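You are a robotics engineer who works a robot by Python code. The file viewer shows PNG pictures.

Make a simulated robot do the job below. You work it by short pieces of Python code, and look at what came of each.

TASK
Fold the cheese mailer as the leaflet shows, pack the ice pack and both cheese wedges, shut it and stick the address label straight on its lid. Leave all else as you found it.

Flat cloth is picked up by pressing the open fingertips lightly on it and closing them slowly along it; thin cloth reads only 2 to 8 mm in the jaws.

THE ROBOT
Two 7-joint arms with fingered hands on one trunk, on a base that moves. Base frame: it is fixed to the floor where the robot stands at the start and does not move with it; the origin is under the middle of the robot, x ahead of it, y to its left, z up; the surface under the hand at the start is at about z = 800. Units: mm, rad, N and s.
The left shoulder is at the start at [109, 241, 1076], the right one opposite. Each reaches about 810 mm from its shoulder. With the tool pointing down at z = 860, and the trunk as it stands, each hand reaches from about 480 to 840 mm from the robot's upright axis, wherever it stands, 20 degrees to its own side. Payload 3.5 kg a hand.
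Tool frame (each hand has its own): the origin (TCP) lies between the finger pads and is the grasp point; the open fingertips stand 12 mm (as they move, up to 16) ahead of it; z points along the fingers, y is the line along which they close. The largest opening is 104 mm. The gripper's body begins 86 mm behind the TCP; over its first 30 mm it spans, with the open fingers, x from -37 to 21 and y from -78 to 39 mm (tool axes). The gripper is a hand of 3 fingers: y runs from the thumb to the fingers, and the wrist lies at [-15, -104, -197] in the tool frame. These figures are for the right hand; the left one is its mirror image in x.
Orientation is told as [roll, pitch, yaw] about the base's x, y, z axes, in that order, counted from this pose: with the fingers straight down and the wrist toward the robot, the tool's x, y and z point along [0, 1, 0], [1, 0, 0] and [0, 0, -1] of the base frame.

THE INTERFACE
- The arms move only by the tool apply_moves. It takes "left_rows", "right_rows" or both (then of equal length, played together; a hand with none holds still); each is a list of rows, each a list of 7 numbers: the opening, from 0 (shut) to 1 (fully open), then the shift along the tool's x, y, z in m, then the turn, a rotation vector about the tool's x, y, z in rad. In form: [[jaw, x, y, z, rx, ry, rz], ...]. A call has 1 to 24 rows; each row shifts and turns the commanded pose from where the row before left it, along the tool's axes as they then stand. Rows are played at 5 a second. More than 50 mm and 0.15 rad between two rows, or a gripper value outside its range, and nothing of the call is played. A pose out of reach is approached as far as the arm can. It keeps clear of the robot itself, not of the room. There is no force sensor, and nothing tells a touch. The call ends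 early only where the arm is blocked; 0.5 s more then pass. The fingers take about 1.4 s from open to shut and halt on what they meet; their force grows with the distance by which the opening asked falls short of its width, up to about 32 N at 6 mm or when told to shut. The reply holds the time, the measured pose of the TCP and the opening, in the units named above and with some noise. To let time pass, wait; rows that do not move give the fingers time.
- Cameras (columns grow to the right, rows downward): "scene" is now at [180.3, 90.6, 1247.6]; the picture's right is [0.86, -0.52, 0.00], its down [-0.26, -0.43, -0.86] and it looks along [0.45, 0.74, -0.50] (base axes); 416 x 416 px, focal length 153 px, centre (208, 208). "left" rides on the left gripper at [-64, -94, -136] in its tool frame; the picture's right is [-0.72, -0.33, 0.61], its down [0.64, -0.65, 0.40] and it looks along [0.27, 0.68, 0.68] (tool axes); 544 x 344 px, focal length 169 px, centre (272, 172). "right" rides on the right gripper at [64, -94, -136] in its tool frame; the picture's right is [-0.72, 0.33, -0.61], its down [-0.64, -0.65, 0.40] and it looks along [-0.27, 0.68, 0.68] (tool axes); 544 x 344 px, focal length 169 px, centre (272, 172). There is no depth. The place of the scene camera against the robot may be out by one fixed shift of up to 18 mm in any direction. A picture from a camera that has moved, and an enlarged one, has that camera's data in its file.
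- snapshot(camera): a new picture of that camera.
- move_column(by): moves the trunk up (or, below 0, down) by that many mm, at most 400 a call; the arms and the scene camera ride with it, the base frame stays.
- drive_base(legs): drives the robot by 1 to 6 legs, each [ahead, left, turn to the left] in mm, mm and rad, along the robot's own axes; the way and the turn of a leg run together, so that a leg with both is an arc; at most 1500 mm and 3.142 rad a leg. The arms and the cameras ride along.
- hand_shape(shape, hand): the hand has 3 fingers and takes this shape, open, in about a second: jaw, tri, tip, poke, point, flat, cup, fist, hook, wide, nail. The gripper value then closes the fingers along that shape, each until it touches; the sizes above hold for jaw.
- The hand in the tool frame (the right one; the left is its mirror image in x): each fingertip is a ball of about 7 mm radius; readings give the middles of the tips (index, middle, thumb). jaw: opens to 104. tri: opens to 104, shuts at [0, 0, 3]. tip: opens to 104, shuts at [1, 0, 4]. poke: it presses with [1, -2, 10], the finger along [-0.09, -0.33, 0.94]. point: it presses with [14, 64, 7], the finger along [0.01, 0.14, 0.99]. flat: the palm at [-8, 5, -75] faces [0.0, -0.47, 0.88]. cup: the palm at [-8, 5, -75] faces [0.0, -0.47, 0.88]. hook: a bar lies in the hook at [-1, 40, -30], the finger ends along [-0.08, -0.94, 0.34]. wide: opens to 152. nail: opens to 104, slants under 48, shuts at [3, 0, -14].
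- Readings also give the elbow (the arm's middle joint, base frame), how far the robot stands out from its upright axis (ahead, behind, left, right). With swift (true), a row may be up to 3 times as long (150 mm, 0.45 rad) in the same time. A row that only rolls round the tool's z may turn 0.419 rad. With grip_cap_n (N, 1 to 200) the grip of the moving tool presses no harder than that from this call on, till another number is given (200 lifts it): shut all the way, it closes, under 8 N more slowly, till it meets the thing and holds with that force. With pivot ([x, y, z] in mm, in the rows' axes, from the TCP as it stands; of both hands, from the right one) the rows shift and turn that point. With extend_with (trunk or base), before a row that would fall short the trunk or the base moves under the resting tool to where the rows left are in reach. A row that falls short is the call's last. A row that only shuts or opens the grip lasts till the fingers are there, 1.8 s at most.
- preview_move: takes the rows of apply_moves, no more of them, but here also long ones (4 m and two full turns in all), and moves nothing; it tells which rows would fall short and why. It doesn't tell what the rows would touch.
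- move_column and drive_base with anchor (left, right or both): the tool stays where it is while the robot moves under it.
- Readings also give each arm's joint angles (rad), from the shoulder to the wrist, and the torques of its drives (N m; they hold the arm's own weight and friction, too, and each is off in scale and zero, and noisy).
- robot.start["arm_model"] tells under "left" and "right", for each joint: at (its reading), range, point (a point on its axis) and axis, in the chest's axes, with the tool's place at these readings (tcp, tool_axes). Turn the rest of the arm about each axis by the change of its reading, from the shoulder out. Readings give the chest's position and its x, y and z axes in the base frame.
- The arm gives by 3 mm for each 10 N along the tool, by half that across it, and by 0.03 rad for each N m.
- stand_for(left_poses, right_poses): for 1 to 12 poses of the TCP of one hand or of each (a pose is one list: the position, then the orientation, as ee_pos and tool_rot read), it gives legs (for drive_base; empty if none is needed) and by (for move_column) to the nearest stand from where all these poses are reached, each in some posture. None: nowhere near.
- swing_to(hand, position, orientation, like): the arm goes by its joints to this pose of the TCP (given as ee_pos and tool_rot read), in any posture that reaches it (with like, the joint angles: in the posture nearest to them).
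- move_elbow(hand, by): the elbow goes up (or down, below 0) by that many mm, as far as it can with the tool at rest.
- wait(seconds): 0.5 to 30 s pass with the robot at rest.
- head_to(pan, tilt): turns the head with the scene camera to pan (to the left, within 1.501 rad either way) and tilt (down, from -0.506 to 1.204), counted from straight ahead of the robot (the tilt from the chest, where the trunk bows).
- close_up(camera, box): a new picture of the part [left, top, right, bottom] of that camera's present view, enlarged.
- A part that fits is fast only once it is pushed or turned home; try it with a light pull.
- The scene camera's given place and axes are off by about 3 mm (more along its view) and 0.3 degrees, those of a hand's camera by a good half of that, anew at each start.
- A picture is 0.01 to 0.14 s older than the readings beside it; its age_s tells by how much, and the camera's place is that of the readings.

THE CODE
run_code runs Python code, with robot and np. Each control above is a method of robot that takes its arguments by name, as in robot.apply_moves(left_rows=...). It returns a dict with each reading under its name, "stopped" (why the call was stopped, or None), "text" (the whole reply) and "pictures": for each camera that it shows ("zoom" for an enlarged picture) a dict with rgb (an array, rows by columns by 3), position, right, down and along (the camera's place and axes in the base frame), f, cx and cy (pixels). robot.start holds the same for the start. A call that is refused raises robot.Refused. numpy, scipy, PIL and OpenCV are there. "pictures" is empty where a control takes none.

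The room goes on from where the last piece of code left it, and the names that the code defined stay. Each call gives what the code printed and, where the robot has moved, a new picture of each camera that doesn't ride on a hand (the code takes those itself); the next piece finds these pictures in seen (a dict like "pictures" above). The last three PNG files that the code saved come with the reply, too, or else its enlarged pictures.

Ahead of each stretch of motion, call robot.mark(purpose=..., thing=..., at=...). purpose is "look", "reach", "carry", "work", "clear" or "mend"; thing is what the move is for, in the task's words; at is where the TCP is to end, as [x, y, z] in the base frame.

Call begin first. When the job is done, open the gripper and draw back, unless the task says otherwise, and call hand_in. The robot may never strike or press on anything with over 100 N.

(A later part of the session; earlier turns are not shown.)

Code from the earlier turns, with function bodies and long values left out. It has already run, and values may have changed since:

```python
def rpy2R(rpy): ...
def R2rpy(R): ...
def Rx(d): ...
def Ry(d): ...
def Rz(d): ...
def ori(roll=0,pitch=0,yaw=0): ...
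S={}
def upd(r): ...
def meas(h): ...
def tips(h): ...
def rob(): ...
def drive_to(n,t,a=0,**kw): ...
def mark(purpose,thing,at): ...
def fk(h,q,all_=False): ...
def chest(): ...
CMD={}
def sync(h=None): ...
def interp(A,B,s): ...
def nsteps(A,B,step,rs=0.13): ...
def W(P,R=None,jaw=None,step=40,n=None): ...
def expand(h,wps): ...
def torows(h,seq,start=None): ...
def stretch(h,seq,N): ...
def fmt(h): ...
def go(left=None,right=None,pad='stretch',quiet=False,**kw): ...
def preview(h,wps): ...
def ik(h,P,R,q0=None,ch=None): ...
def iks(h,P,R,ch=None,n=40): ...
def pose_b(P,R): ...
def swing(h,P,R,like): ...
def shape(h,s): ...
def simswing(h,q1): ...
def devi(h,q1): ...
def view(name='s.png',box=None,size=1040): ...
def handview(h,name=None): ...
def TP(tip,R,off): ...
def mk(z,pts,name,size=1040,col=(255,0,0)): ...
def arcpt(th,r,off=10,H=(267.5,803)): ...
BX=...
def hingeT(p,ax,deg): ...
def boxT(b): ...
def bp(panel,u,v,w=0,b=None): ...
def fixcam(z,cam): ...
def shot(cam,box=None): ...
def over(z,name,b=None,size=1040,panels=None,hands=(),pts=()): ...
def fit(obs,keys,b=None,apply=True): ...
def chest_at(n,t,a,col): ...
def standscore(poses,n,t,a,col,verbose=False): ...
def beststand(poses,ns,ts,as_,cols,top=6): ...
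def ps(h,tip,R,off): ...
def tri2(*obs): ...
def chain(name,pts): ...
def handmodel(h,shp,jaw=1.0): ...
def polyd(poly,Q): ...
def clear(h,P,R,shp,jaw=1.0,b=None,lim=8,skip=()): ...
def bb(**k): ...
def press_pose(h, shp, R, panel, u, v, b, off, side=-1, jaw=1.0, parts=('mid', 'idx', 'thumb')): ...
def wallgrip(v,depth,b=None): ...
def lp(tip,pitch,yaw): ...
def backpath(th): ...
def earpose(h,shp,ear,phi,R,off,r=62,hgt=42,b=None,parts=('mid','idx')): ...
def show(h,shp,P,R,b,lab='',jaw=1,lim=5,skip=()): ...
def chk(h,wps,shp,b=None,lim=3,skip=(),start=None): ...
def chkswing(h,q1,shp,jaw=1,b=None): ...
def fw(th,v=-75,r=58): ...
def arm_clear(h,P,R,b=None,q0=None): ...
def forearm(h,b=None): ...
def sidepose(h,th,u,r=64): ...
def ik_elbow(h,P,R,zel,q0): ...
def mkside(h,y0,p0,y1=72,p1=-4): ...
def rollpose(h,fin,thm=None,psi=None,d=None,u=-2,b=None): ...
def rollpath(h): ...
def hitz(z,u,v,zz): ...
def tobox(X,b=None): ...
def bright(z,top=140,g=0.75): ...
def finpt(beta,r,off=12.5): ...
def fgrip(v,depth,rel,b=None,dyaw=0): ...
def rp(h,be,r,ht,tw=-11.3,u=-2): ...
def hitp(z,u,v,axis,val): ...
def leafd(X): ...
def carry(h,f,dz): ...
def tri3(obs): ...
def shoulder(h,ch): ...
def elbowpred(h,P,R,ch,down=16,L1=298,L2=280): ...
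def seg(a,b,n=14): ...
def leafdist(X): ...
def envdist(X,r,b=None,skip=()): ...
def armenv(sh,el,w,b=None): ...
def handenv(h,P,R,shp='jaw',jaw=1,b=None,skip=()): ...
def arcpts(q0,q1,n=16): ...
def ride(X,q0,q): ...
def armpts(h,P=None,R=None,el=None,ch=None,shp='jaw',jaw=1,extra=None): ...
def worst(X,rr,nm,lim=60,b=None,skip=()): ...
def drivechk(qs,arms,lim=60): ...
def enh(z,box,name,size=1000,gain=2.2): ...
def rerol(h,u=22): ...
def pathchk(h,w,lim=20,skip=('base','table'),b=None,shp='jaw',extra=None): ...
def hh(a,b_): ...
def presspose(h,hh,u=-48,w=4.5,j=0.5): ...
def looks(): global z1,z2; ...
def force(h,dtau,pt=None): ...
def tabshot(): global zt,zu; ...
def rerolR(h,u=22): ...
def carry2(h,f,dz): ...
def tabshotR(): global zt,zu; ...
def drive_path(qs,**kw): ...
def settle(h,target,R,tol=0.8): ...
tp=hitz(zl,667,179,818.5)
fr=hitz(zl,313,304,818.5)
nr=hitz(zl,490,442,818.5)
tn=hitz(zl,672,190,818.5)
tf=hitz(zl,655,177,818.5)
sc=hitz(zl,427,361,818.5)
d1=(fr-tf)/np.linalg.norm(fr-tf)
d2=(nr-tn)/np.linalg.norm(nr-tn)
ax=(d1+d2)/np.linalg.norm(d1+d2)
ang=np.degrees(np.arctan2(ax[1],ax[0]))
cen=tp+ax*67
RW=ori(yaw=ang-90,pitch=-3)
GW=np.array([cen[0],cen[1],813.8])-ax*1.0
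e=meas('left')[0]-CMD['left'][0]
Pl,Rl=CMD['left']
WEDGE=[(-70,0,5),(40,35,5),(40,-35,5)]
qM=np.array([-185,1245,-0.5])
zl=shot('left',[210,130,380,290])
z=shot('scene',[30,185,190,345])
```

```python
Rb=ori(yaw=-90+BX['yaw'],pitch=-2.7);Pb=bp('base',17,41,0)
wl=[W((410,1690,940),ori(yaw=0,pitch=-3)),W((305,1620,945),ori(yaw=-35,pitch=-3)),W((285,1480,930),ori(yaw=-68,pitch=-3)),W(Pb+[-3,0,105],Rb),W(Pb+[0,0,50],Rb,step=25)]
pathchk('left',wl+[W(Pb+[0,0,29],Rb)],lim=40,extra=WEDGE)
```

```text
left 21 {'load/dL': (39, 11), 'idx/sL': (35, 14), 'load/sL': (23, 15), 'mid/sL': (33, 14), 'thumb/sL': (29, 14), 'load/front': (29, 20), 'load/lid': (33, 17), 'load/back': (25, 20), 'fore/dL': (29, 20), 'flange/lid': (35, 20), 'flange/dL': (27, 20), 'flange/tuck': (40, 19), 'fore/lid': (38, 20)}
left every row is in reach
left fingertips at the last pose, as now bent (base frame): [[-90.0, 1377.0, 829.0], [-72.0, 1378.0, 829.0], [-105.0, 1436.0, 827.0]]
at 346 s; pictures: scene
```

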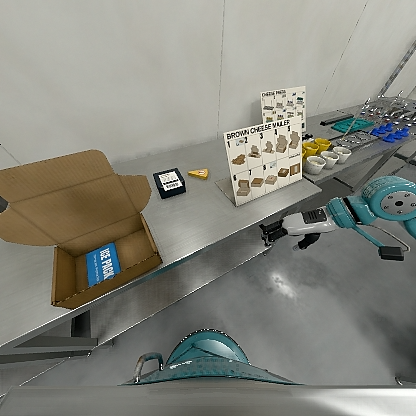

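```python
go(left=wl[:4]);print(worst(*armpts('left',extra=WEDGE),lim=40))
e=meas('left')[0]-CMD['left'][0]
go(left=[W(Pb+[0,0,42]-e,Rb,step=25)]);print(tobox(meas('left')[0]),worst(*armpts('left',extra=WEDGE),lim=40))
zl=shot('left',[190,110,400,300]);over(zl,'a.png',size=1088,panels=())
z=shot('scene',[50,215,160,325]);over(z,'b.png',size=990,panels=())
```

```text
left: P=[ 308.1 1371.5  908.1] rpy=[ -0.1  -2.7 -86.9] err=[-1.8 -0.3  0.1] gap=47.5 q=[ 1.34  1.68 -1.44  2.12  1.99 -0.8  -0.84] elbow=[ 133. 1687. 1173.]
{'thumb/sL': 25, 'load/front': 36, 'load/back': 40, 'load/lid': 37}
left: P=[ 313.2 1373.7  845. ] rpy=[  0.   -2.7 -87. ] err=[-1.6  1.6  0.1] gap=46.6 q=[ 1.24  1.6  -1.54  2.02  2.   -0.63 -0.98] elbow=[ 153. 1679. 1154.]
[17.3 42.9 42. ] {'fore/lid': 40, 'fore/dL': 30, 'flange/lid': 36, 'flange/dL': 28, 'mid/base': 35, 'mid/table': 37, 'idx/base': 35, 'idx/table': 37, 'thumb/base': 30, 'thumb/sL': 15, 'thumb/table': 32, 'load/base': 32, 'load/front': 31, 'load/back': 26, 'load/table': 33}
at 351 s; pictures: scene, a.png, b.png
```

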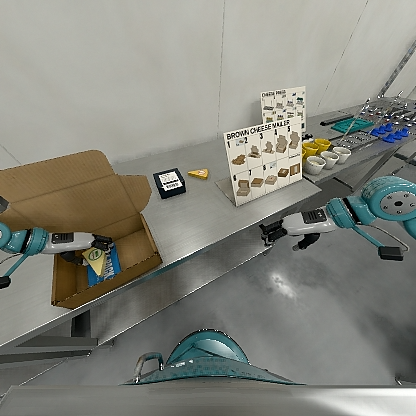

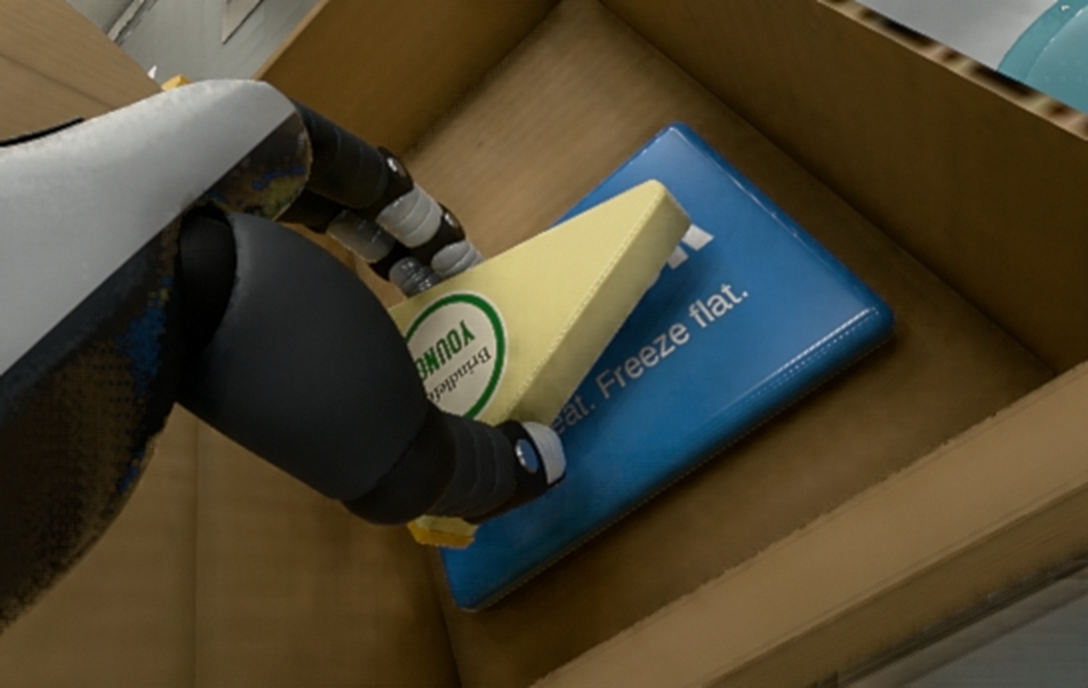

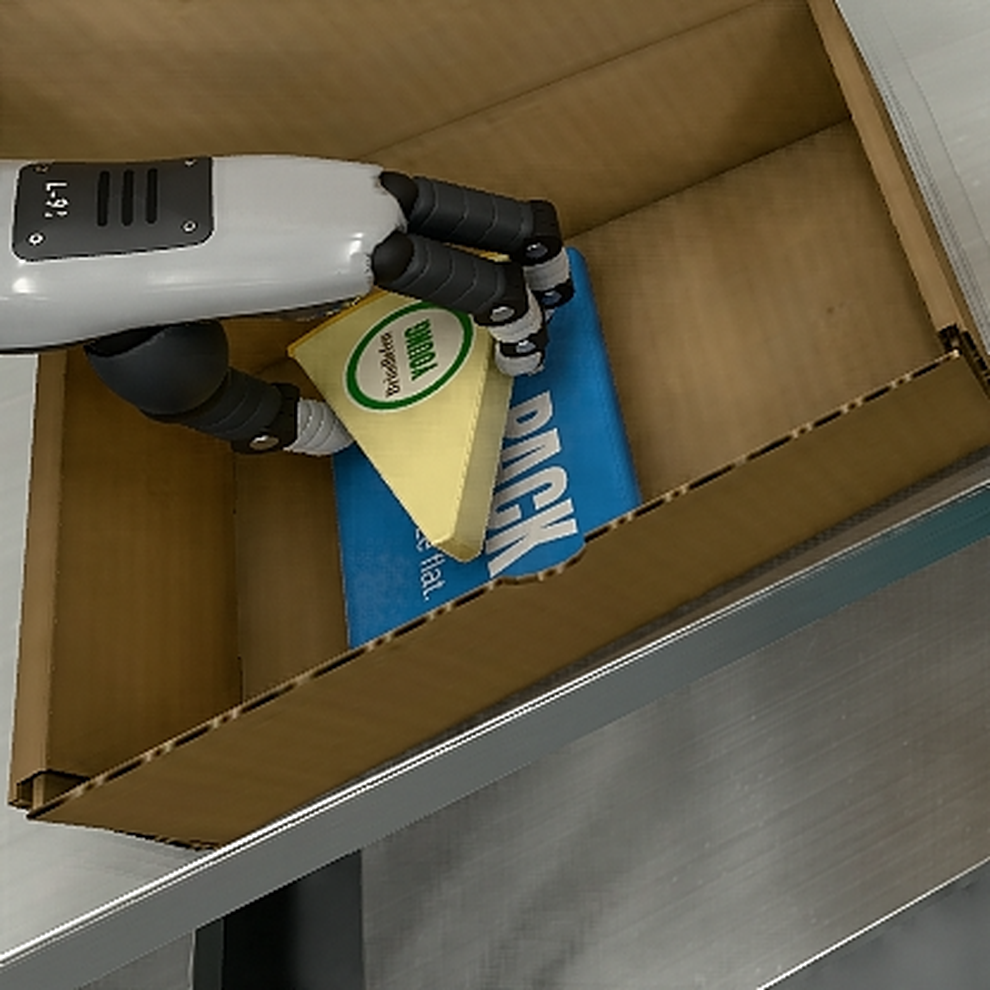

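```python
Pl,Rl=CMD['left']
go(left=[W(Pl+[0,-1,-13.5],Rl,step=7)])
mark('clear','pale cheese wedge',[255,1400,935])
go(left=[W(None,None,jaw=0.68,n=1)],quiet=True,grip_cap_n=200)
go(left=[W(Pl+[0,-3,25],Rl,step=20),W(Pl+[-12,-3,72],Rl,step=30),W((255,1400,935),ori(yaw=-85,pitch=-5),jaw=0.6)])
z=shot('scene',[50,215,160,325]);over(z,'b.png',size=990,panels=())
qB=np.array([-92,1385,0.26]);q0=rob()
GY=np.array([592.6,873.1,812.5]);RY=ori(yaw=-33)
ch=chest_at(*qB,80);print(elbowpred('right',GY,RY,ch),worst(*armpts('right',GY,RY,ch=ch,jaw=.75),lim=60,skip=('table',)))
drivechk([q0,qB],{'L':armpts('left'),'R':armpts('right')},lim=60)
print(ride(meas('right')[0],q0,qB),ride(meas('left')[0],q0,qB))
```

```text
left: P=[ 313.2 1372.4  831.8] rpy=[  0.1  -2.7 -87. ] err=[-1.6  1.3  0.4] gap=46.6 q=[ 1.21  1.58 -1.55  2.    2.   -0.6  -1.  ] elbow=[ 160. 1674. 1153.]
left: P=[ 256.1 1401.9  935.7] rpy=[  0.1  -5.  -85.1] err=[1.1 1.9 0.7] gap=60.9 q=[ 1.39  1.95 -1.48  2.31  2.09 -0.77 -0.93] elbow=[  61. 1712. 1193.]
(array([  51.366, 1174.274, 1157.588]), array([ 223.025,  954.718, 1052.078]), array([ 497.209,  917.162, 1009.5  ]), np.float64(535.5488142461095)) {'fore/leaf': 27, 'flange/leaf': 40, 'cam/disp': 48, 'cam/label': 58}
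max n -92.0
{'L:thumb/sL': (37, 0), 'L:mid/sL': (47, 4), 'L:idx/sL': (47, 4), 'R:mid/sR': (42, 10), 'R:idx/sR': (41, 10), 'R:thumb/sR': (31, 14), 'R:fore/tuck': (46, 15), 'R:palm/lid': (60, 15), 'R:flange/lid': (45, 15), 'R:flange/tuck': (40, 15), 'R:flange/dR': (47, 15)}
[[ 320.176 1292.684  929.8  ]] [[ 123.114 1804.232  935.7  ]]
at 355 s; pictures: scene, b.png
```

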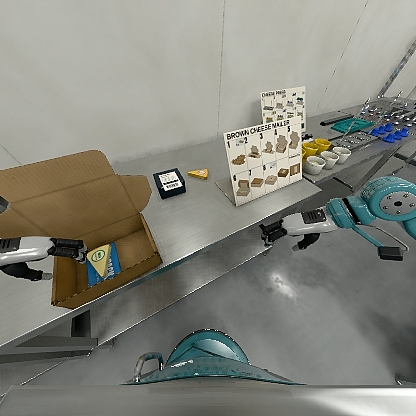

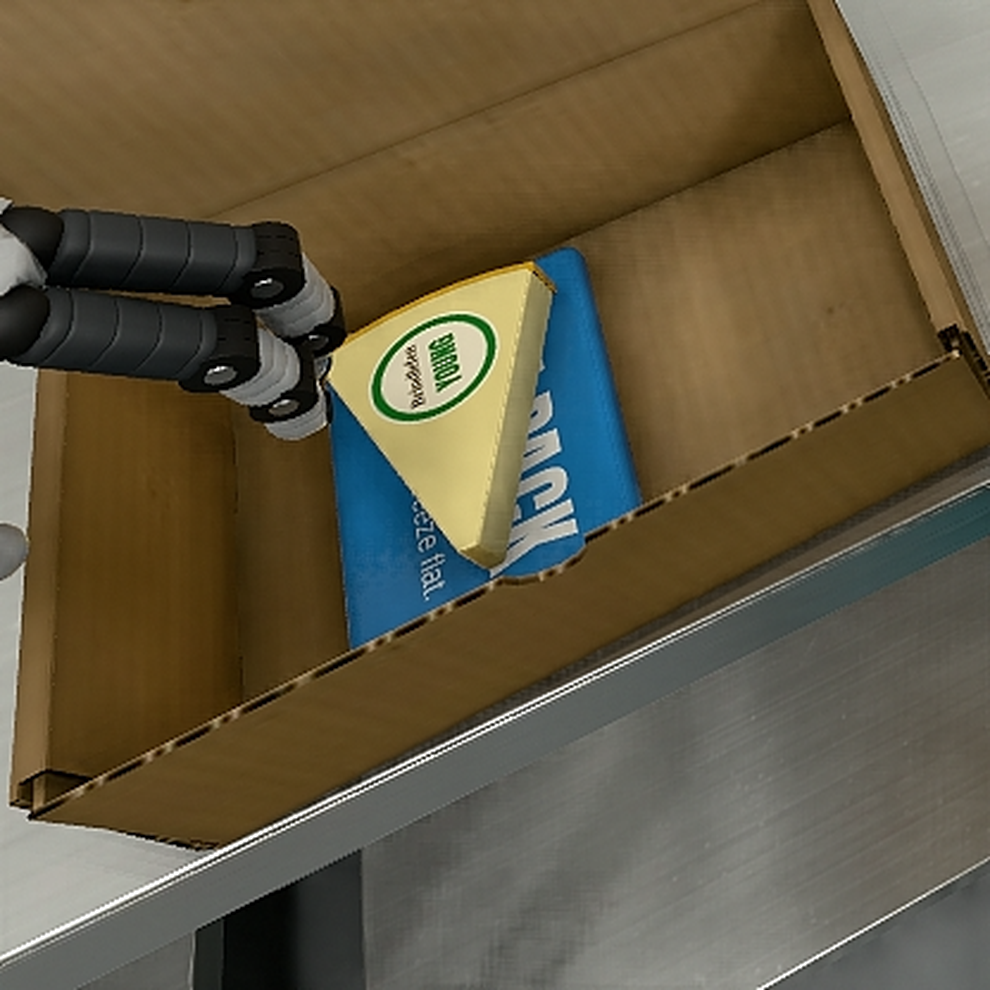

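```python
mark('reach','yellow cheese wedge',GY)
drive_path([qB]);print(fmt('left'),fmt('right'))
wr=[W((300,1150,940),ori(yaw=72,pitch=-4)),W((355,1035,938),ori(yaw=35,pitch=-3)),W((475,950,920),ori(yaw=-8,pitch=-2),jaw=0.8),W(GY+[-14,14,62],RY,jaw=0.8,step=35)]
pathchk('right',wr+[W(GY,RY)],lim=50)
view('a.png')
```

```text
drive None [ -93.169 1388.417    0.244]
left: P=[ 129.7 1798.9  934.5] rpy=[  0.1  -5.  -43. ] err=[0. 0. 0.] gap=62.6 q=[ 1.39  1.95 -1.48  2.31  2.09 -0.77 -0.93] elbow=[-221. 1901. 1194.] right: P=[ 321.8 1286.3  930. ] rpy=[ 0.2 -5.2 94.1] err=[0. 0. 0.] gap=60.5 q=[ 0.69  1.11 -0.52  2.23  1.66 -1.22 -0.56] elbow=[ 200.  939. 1049.]
right 21 {'thumb/sR': (37, 0), 'mid/sR': (48, 2), 'idx/sR': (50, 2), 'mid/dR': (50, 5), 'mid/label': (46, 10), 'idx/label': (37, 11), 'mid/disp': (44, 12), 'idx/disp': (37, 12), 'flange/leaf': (34, 19), 'fore/leaf': (28, 20), 'cam/disp': (48, 20)}
right every row is in reach
right fingertips at the last pose, as now bent (base frame): [[356.0, 1001.0, 811.0], [351.0, 985.0, 811.0], [280.0, 1016.0, 811.0]]
at 358 s; pictures: scene, a.png
```

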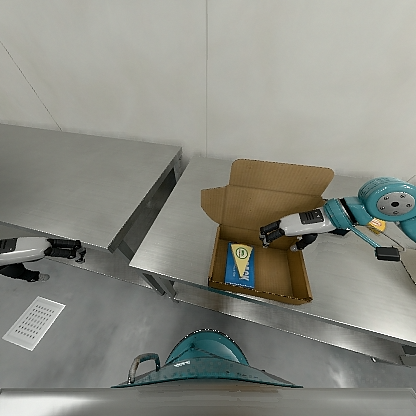

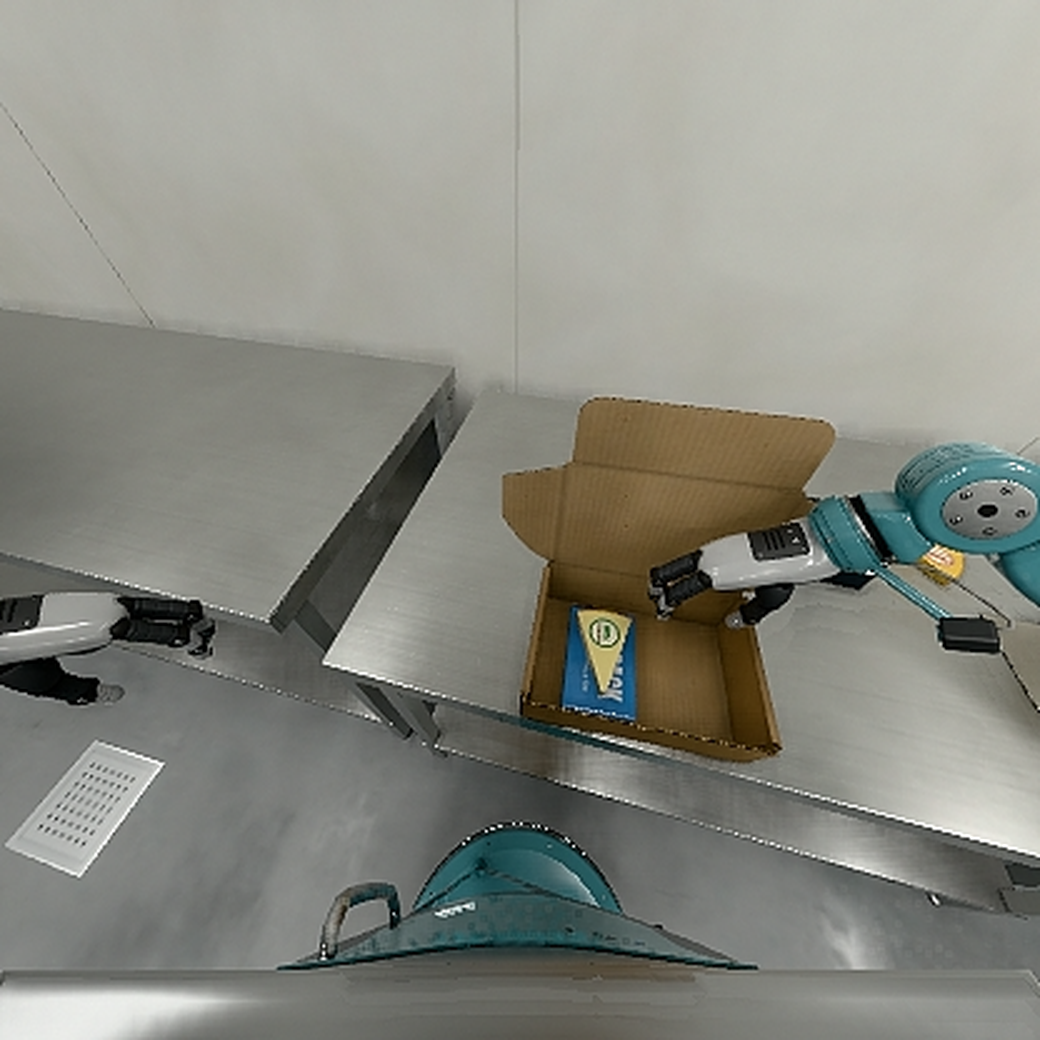

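```python
go(right=wr[:3]);print(worst(*armpts('right',jaw=.8),lim=70))
go(right=wr[3:]);print(worst(*armpts('right',jaw=.8),lim=70))
zr=shot('right',[130,140,320,300]);over(zr,'a.png',size=1088,panels=(),pts=[(628,930,818),(607.4,826.9,818),(543.8,864.6,818)],hands=('right',))
z=shot('scene',[316,150,416,290]);over(z,'b.png',size=900,panels=())
```

```text
right: P=[473.6 951.3 921.8] rpy=[-0.2 -2.1 -7.8] err=[-1.4  1.3  1.8] gap=82.4 q=[-0.29  2.4  -0.59  1.88  2.54  0.16  0.04] elbow=[ 207.  991. 1346.]
{'idx/disp': 55}
right: P=[576.9 888.2 877.7] rpy=[ -0.3  -0.1 -33.2] err=[-1.7  1.1  3.2] gap=82.4 q=[-0.87  2.46 -0.33  1.23  2.51 -0.13  0.67] elbow=[ 291. 1030. 1257.]
{'fore/leaf': 40, 'flange/leaf': 38, 'mid/table': 67, 'idx/table': 67, 'thumb/table': 67}
at 364 s; pictures: scene, a.png, b.png
```

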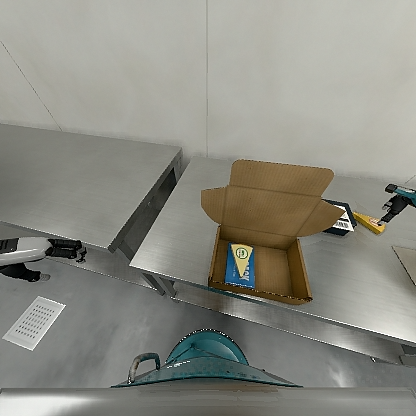

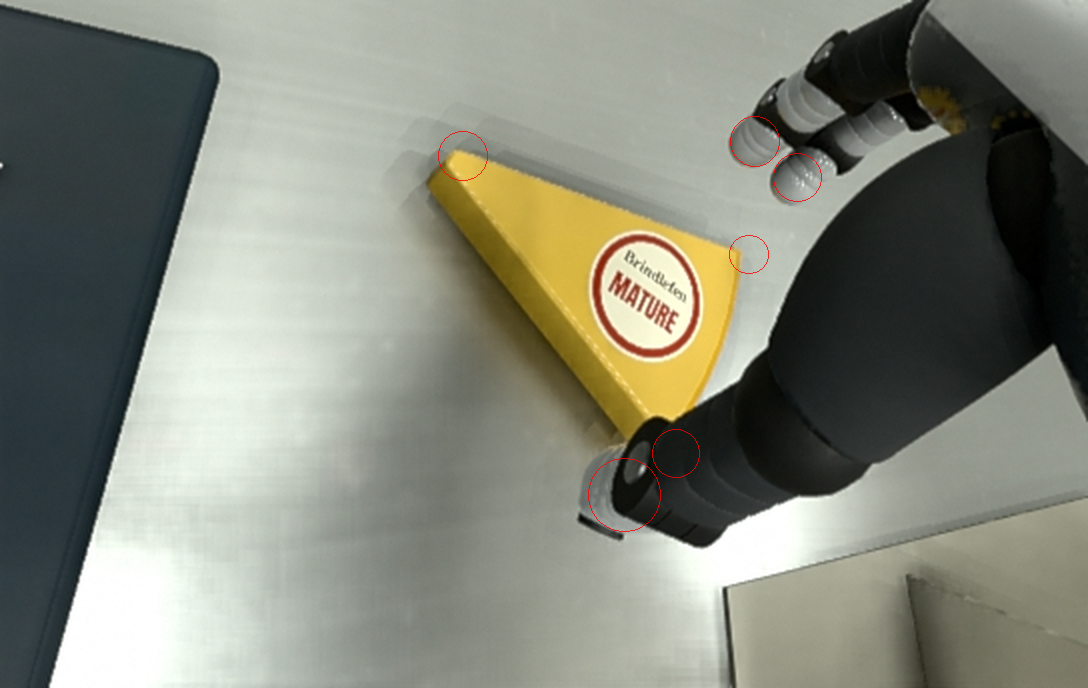

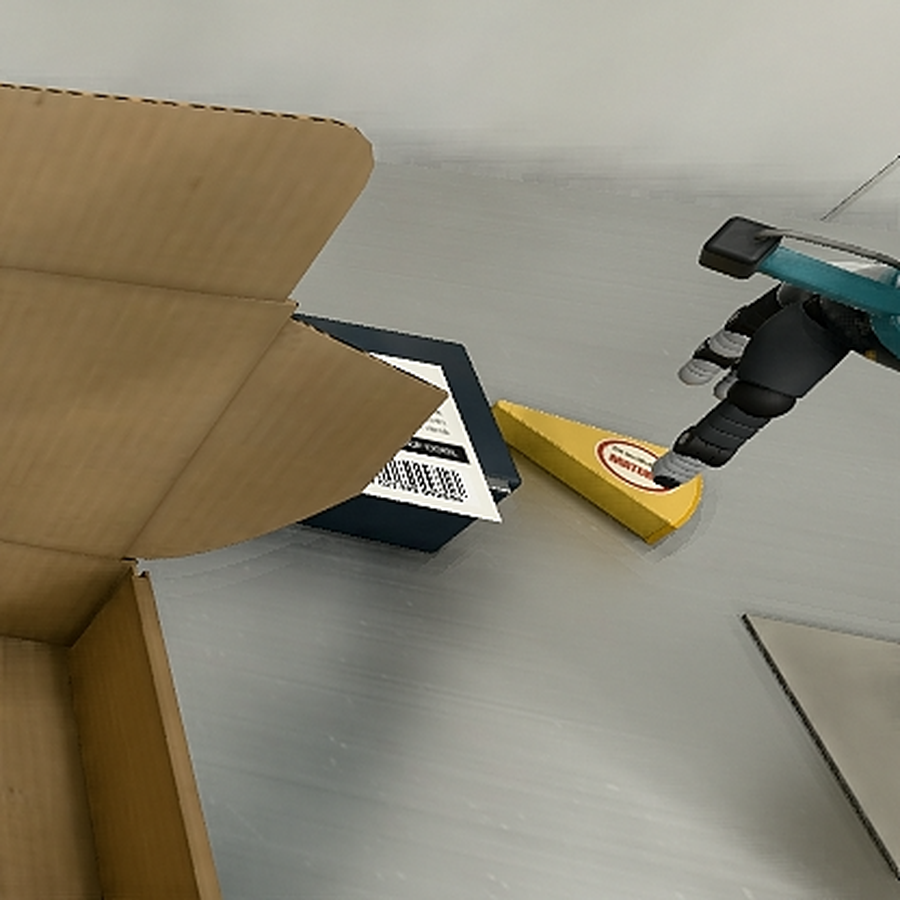

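```python
tp=hitz(zr,452,153,818.5);fr=hitz(zr,739,252,818.5);nr=hitz(zr,650,412,818.5);tn=hitz(zr,449,165,818.5);tf=hitz(zr,462,152,818.5)
d1=(fr-tf)/np.linalg.norm(fr-tf);d2=(nr-tn)/np.linalg.norm(nr-tn);ax=(d1+d2)/np.linalg.norm(d1+d2);ang=np.degrees(np.arctan2(-ax[1],-ax[0]));cen=tp+ax*67
print(tp.round(1),fr.round(1),hitz(zr,427,183,800).round(1),ang,np.degrees(np.arccos(d1@d2)),cen)
RY=ori(yaw=ang-90);GY=np.array([cen[0],cen[1],813.3])-ax*1.5
e=meas('right')[0]-CMD['right'][0]
w=[W(GY+[-2,2,24]-e,RY,step=20),W(GY-e,RY,step=12)];preview('right',w)
mark('reach','yellow cheese wedge',GY)
go(right=w);print(tips('right').round(1),worst(*armpts('right',jaw=.8),lim=70,skip=('table',)))
zr=shot('right',[164,130,334,290]);over(zr,'a.png',size=1088,panels=())
```

```text
[628.2 933.2 818.5] [607.8 831.7 818.5] [626.  934.2 800. ] 59.723181792398975 36.310181675206124 [594.386 875.335 818.5  ]
right right hand would fall short: row 2 (row 2: joint 1 at its end (1 is at the shoulder); short by 4.0 mm and 0.0 rad; another posture of the arm reaches the last pose; with extend_with the robot looks for a place from which the rows are in reach)
right fingertips at the last pose, as now bent (base frame): [[369.0, 1004.0, 809.0], [365.0, 987.0, 809.0], [273.0, 1021.0, 809.0]]
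right: P=[594.2 876.4 816.6] rpy=[ -0.1  -0.2 -30.3] err=[-2.6  0.9  6.5] gap=82.4 q=[-1.17  2.31  0.03  0.95  2.34 -0.19  0.64] elbow=[ 294. 1003. 1186.]
[[638.5 857.4 812.8]
 [630.4 842.7 813. ]
 [550.4 901.1 814. ]] {'fore/leaf': 34, 'flange/leaf': 38, 'cam/disp': 51, 'cam/label': 60}
at 365 s; pictures: scene, a.png
```

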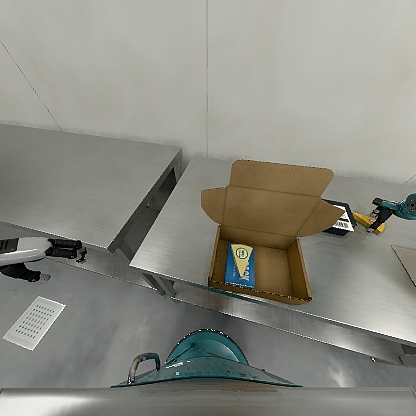

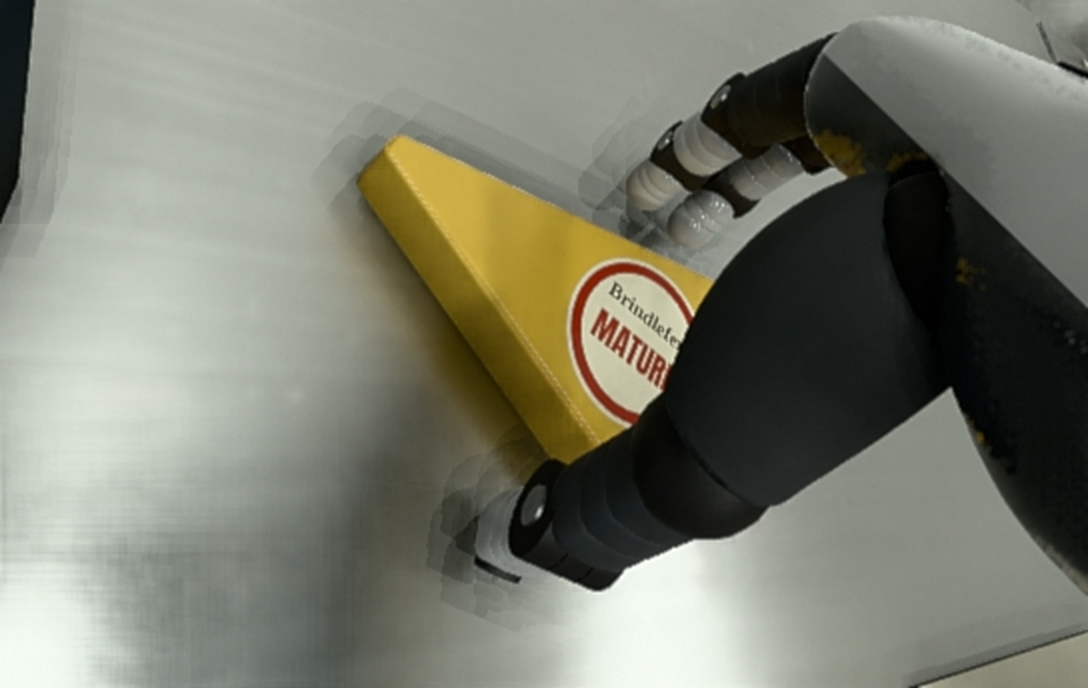

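```python
go(right=[W(None,None,jaw=0.0,n=1)],grip_cap_n=9);print(tips('right').round(1))
Pr,Rr=CMD['right'];zgrip=meas('right')[0][2]
mark('carry','yellow cheese wedge',bp('base',15,-55,17))
go(right=[W(Pr+[0,0,14],Rr,n=2),W(Pr+[-6,4,42],Rr,n=2)]);print(S['right_fingertips'])
zr=shot('right',[164,130,334,290]);over(zr,'a.png',size=1088,panels=())
z=shot('scene',[195,210,325,320]);over(z,'b.png',size=1040)
```

```text
right: P=[594.3 876.7 816.9] rpy=[ -0.1  -0.2 -30.3] err=[-2.6  1.2  6.8] gap=49.5 q=[-1.17  2.31  0.03  0.95  2.34 -0.19  0.64] elbow=[ 294. 1003. 1186.]
[[621.8 868.4 813.2]
 [617.2 850.5 813. ]
 [564.1 894.5 813.7]]
right: P=[588.5 880.7 858.3] rpy=[ -0.1  -0.2 -30.3] err=[-2.4  1.2  6.2] gap=46.2 q=[-0.96  2.34 -0.13  1.1   2.29 -0.19  0.7 ] elbow=[ 288. 1006. 1228.]
[[6.7, 27.9, 3.8], [-11.0, 32.3, 4.3], [-0.8, -32.8, 2.8]]
at 368 s; pictures: scene, a.png, b.png
```

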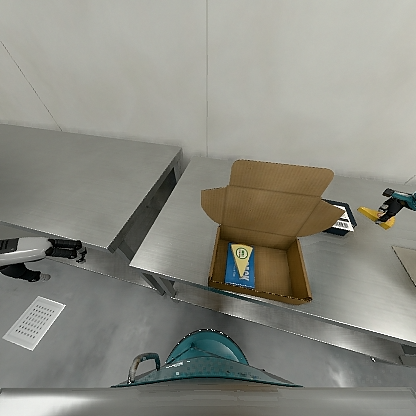

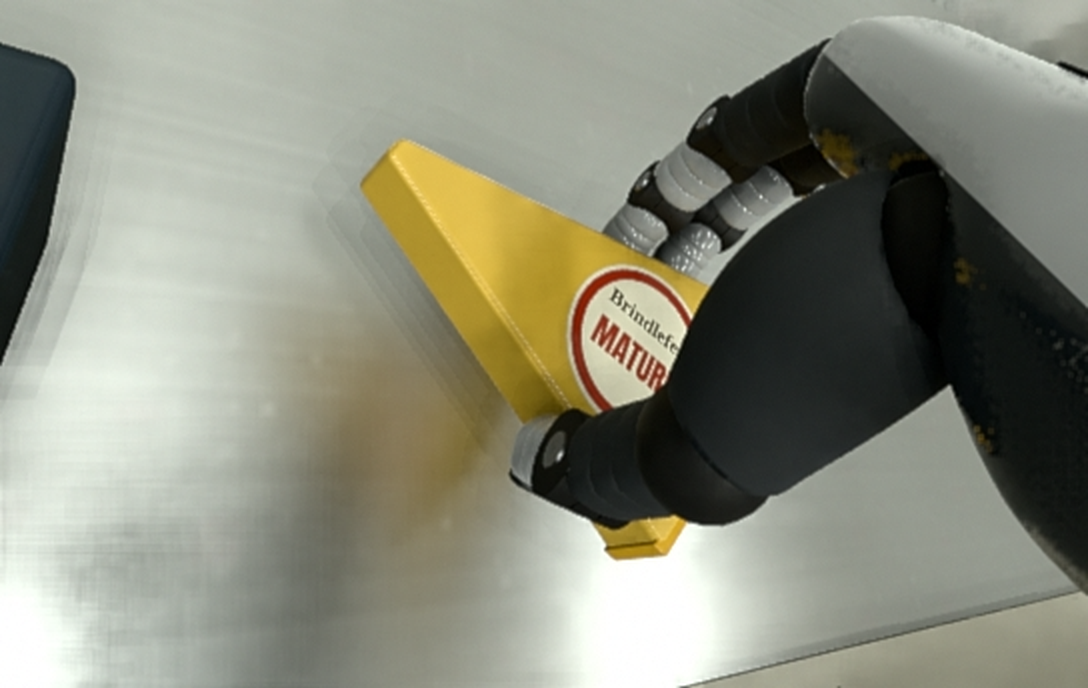

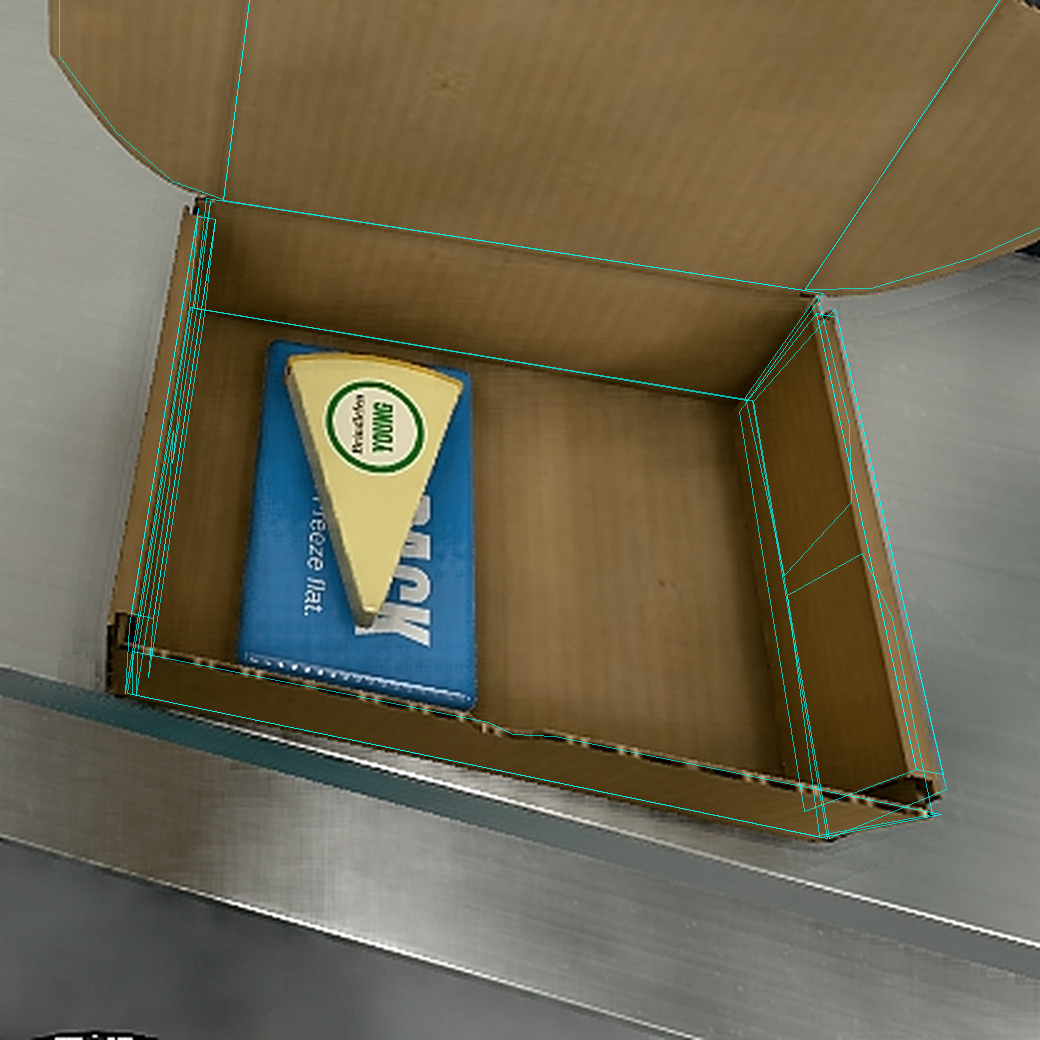

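```python
obs=[(z,'front',(-163,123),(118,645)),(z,'front',(-163,-123),(930,814)),(z,'base',(-85.5,123),(118,694)),(z,'base',(-85.5,-123),(826,840)),(z,'back',(163,123),(196,198)),(z,'back',(163,-123),(818,296)),(z,'base',(84,-117),(738,401))]
fit(obs,['n','t','yaw','front','back'])
print('pack',[tobox(hitz(z,u,v,815)) for u,v in((270,342),(470,372),(476,708),(238,668))])
WEDGER=[(68,0,8),(-40,35,8),(-40,-35,8)]
Rb=ori(yaw=90+BX['yaw']);Pb=bp('base',15,-53,0)
wr=[W((555,905,905),ori(yaw=-27),step=30),W((470,950,928),ori(yaw=-8)),W((350,1040,940),ori(yaw=35)),W((300,1150,938),ori(yaw=72)),W(Pb+[-6,0,112],Rb)]
pathchk('right',wr+[W(Pb+[0,0,14],Rb)],lim=35,extra=WEDGER)
```

```text
{'n': 297.9, 't': 1332.3, 'yaw': 2.8, 'front': 85.4, 'back': 85.5} resid mm [ 2.   0.1  0.3  0.1  2.3  0.7 -4.2  1.5  2.8 -0.1  0.6  0.4 -3.7 -0.7]
pack [array([66.1, 85.3, 12. ]), array([68.4, -2.1, 12. ]), array([-67.6,  -4.2,  12. ]), array([-70.9,  82.7,  12. ])]
right 24 {'fore/leaf': (29, 0), 'flange/leaf': (29, 0), 'load/disp': (21, 4), 'load/label': (29, 5), 'thumb/sR': (27, 23), 'load/sR': (25, 19), 'load/front': (28, 23), 'load/back': (26, 23), 'fore/dR': (28, 23), 'flange/dR': (26, 23), 'flange/lid': (35, 23)}
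right every row is in reach
right fingertips at the last pose, as now bent (base frame): [[-80.0, 1341.0, 818.0], [-66.0, 1351.0, 818.0], [-54.0, 1286.0, 819.0]]
at 368 s; pictures: scene
```

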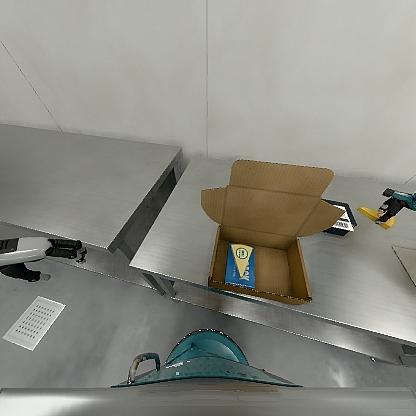

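```python
go(right=wr[:2]);print(worst(*armpts('right',extra=WEDGER),lim=40))
go(right=wr[2:]);print(worst(*armpts('right',extra=WEDGER),lim=40))
e=meas('right')[0]-CMD['right'][0]
go(right=[W(Pb+[0,0,34]-e,Rb,step=25)]);print(tobox(meas('right')[0]),worst(*armpts('right',extra=WEDGER),lim=30))
zr=shot('right',[144,110,354,300]);over(zr,'a.png',size=1088,panels=())
z=shot('scene',[195,210,325,320]);over(z,'b.png',size=1040,panels=())
```

```text
right: P=[469.8 953.7 935.5] rpy=[-0.2 -0.1 -8.1] err=[-0.2  3.7  7.5] gap=46.1 q=[-0.3   2.49 -0.62  1.88  2.12  0.14  0.53] elbow=[ 209. 1009. 1360.]
{'load/disp': 40, 'load/label': 35}
right: P=[ 307.6 1280.1  920. ] rpy=[-0.1  0.3 92.8] err=[-1.9 -0.   5. ] gap=45.2 q=[ 0.89  1.21 -0.81  2.3   1.61 -1.13 -0.45] elbow=[ 204.  929. 1084.]
{'thumb/sR': 30, 'load/front': 38}
right: P=[ 314.  1279.6  834.3] rpy=[ 0.1  0.4 92.8] err=[-3.3 -0.5  2.3] gap=45.1 q=[ 0.73  1.16 -0.91  2.18  1.46 -0.98 -0.58] elbow=[ 195.  935. 1057.]
[ 13.5 -53.4  31.3] {'flange/dR': 29, 'mid/base': 21, 'mid/table': 23, 'idx/base': 21, 'idx/table': 23, 'thumb/base': 23, 'thumb/sR': 6, 'thumb/table': 24, 'load/base': 20, 'load/front': 28, 'load/back': 29, 'load/table': 21}
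at 375 s; pictures: scene, a.png, b.png
```

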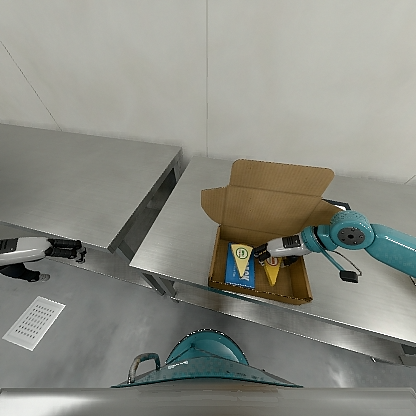

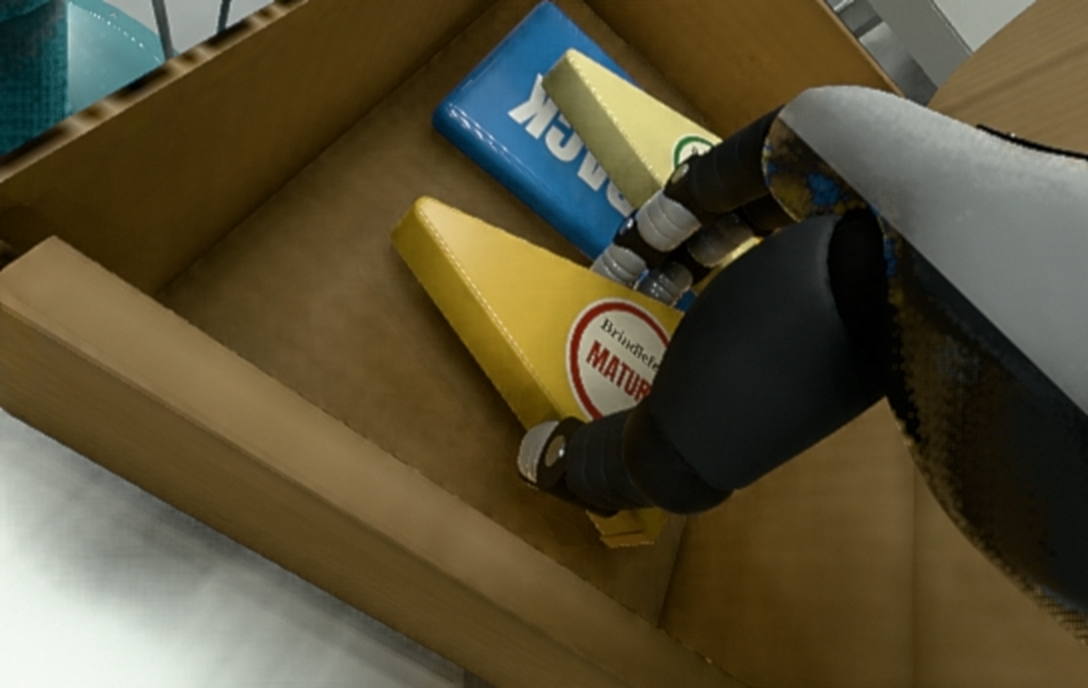

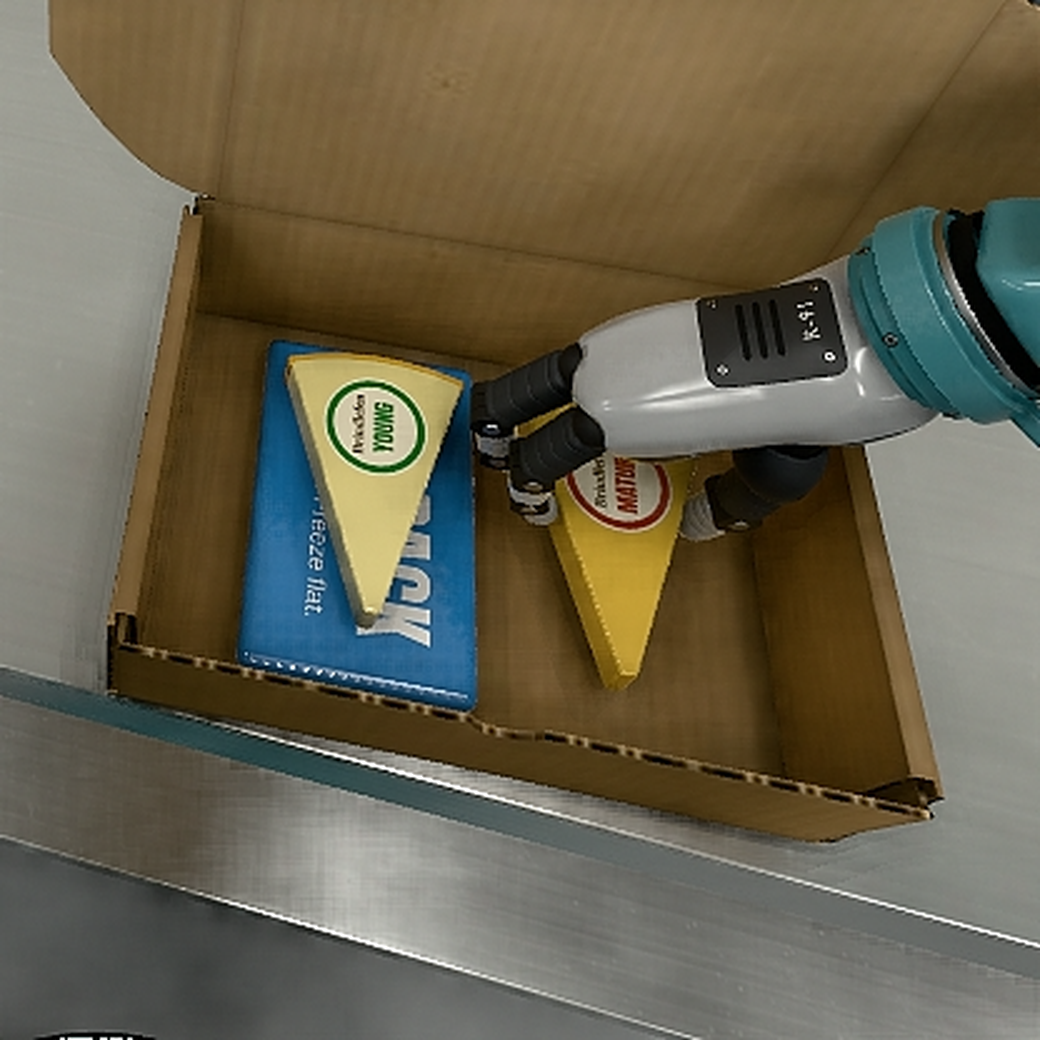

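```python
Pr,Rr=CMD['right']
go(right=[W(Pr+[1,1,-14.6],Rr,step=7)])
mark('clear','yellow cheese wedge',[270,1230,935])
go(right=[W(None,None,jaw=0.6,n=1)],quiet=True,grip_cap_n=200)
go(right=[W(Pr+[0,1,25],Rr,step=20),W(Pr+[-12,0,80],Rr,step=30)])
z=shot('scene',[195,210,325,320]);over(z,'b.png',size=1040,panels=())
```

```text
right: P=[ 315.2 1282.   822. ] rpy=[ 0.1  0.4 92.8] err=[-3.1  0.9  4.6] gap=45.1 q=[ 0.72  1.13 -0.92  2.15  1.44 -0.96 -0.6 ] elbow=[ 198.  937. 1047.]
right: P=[ 305.3 1280.4  917. ] rpy=[-0.1  0.4 92.8] err=[-0.1  0.3  5. ] gap=64.2 q=[ 0.87  1.22 -0.8   2.31  1.6  -1.12 -0.45] elbow=[ 201.  926. 1084.]
at 378 s; pictures: scene, b.png
```

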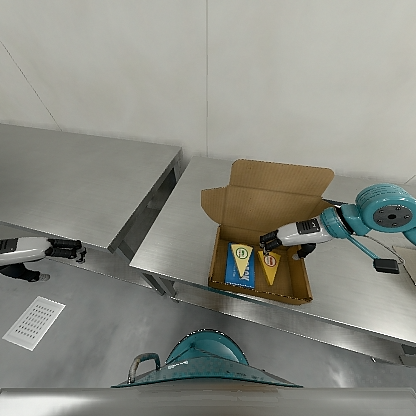

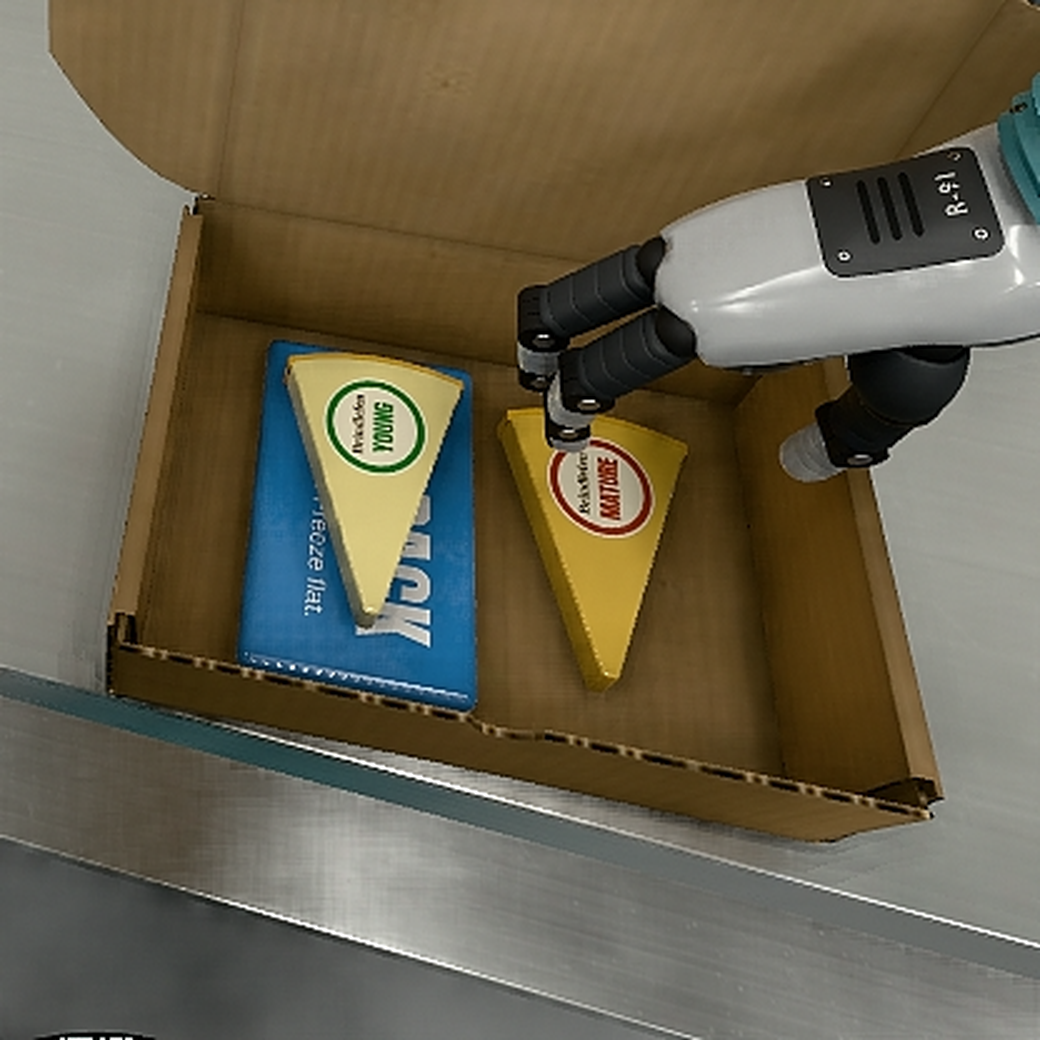

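```python
qL=np.array([-135,1311,0.049])
drivechk([rob(),qL],{'L':armpts('left',jaw=.6),'R':armpts('right',jaw=.6)},lim=40)
mark('reach','dust flaps of the cheese mailer',[390,1180,990])
drive_path([qL]);print(fmt('left'),fmt('right'),chest())
z=shot('scene',[128,120,288,280]);over(z,'a.png',size=1120,panels=())
zr=shot('right');over(zr,'b.png',size=1088)
zl=shot('left');over(zl,'c.png',size=1088)
```

```text
max n -93.0
{'R:thumb/sR': (24, 3), 'R:mid/sR': (23, 11), 'R:idx/sR': (23, 11)}
drive None [-130.592 1309.524    0.053]
left: P=[ 163.5 1672.2  935.8] rpy=[  0.2  -5.  -54.2] err=[0. 0. 0.] gap=62.6 q=[ 1.39  1.94 -1.48  2.31  2.09 -0.77 -0.93] elbow=[-160. 1840. 1197.] right: P=[ 235.  1126.4  918.2] rpy=[-0.1  0.3 81.6] err=[0. 0. 0.] gap=64.2 q=[ 0.87  1.22 -0.8   2.31  1.6  -1.12 -0.45] elbow=[  64.  803. 1081.] (array([ -75.655, 1312.123, 1167.3  ]), array([[ 0.986, -0.049,  0.16 ],
       [ 0.048,  0.999,  0.007],
       [-0.16 ,  0.001,  0.987]]))
at 380 s; pictures: scene, a.png, b.png, c.png
```

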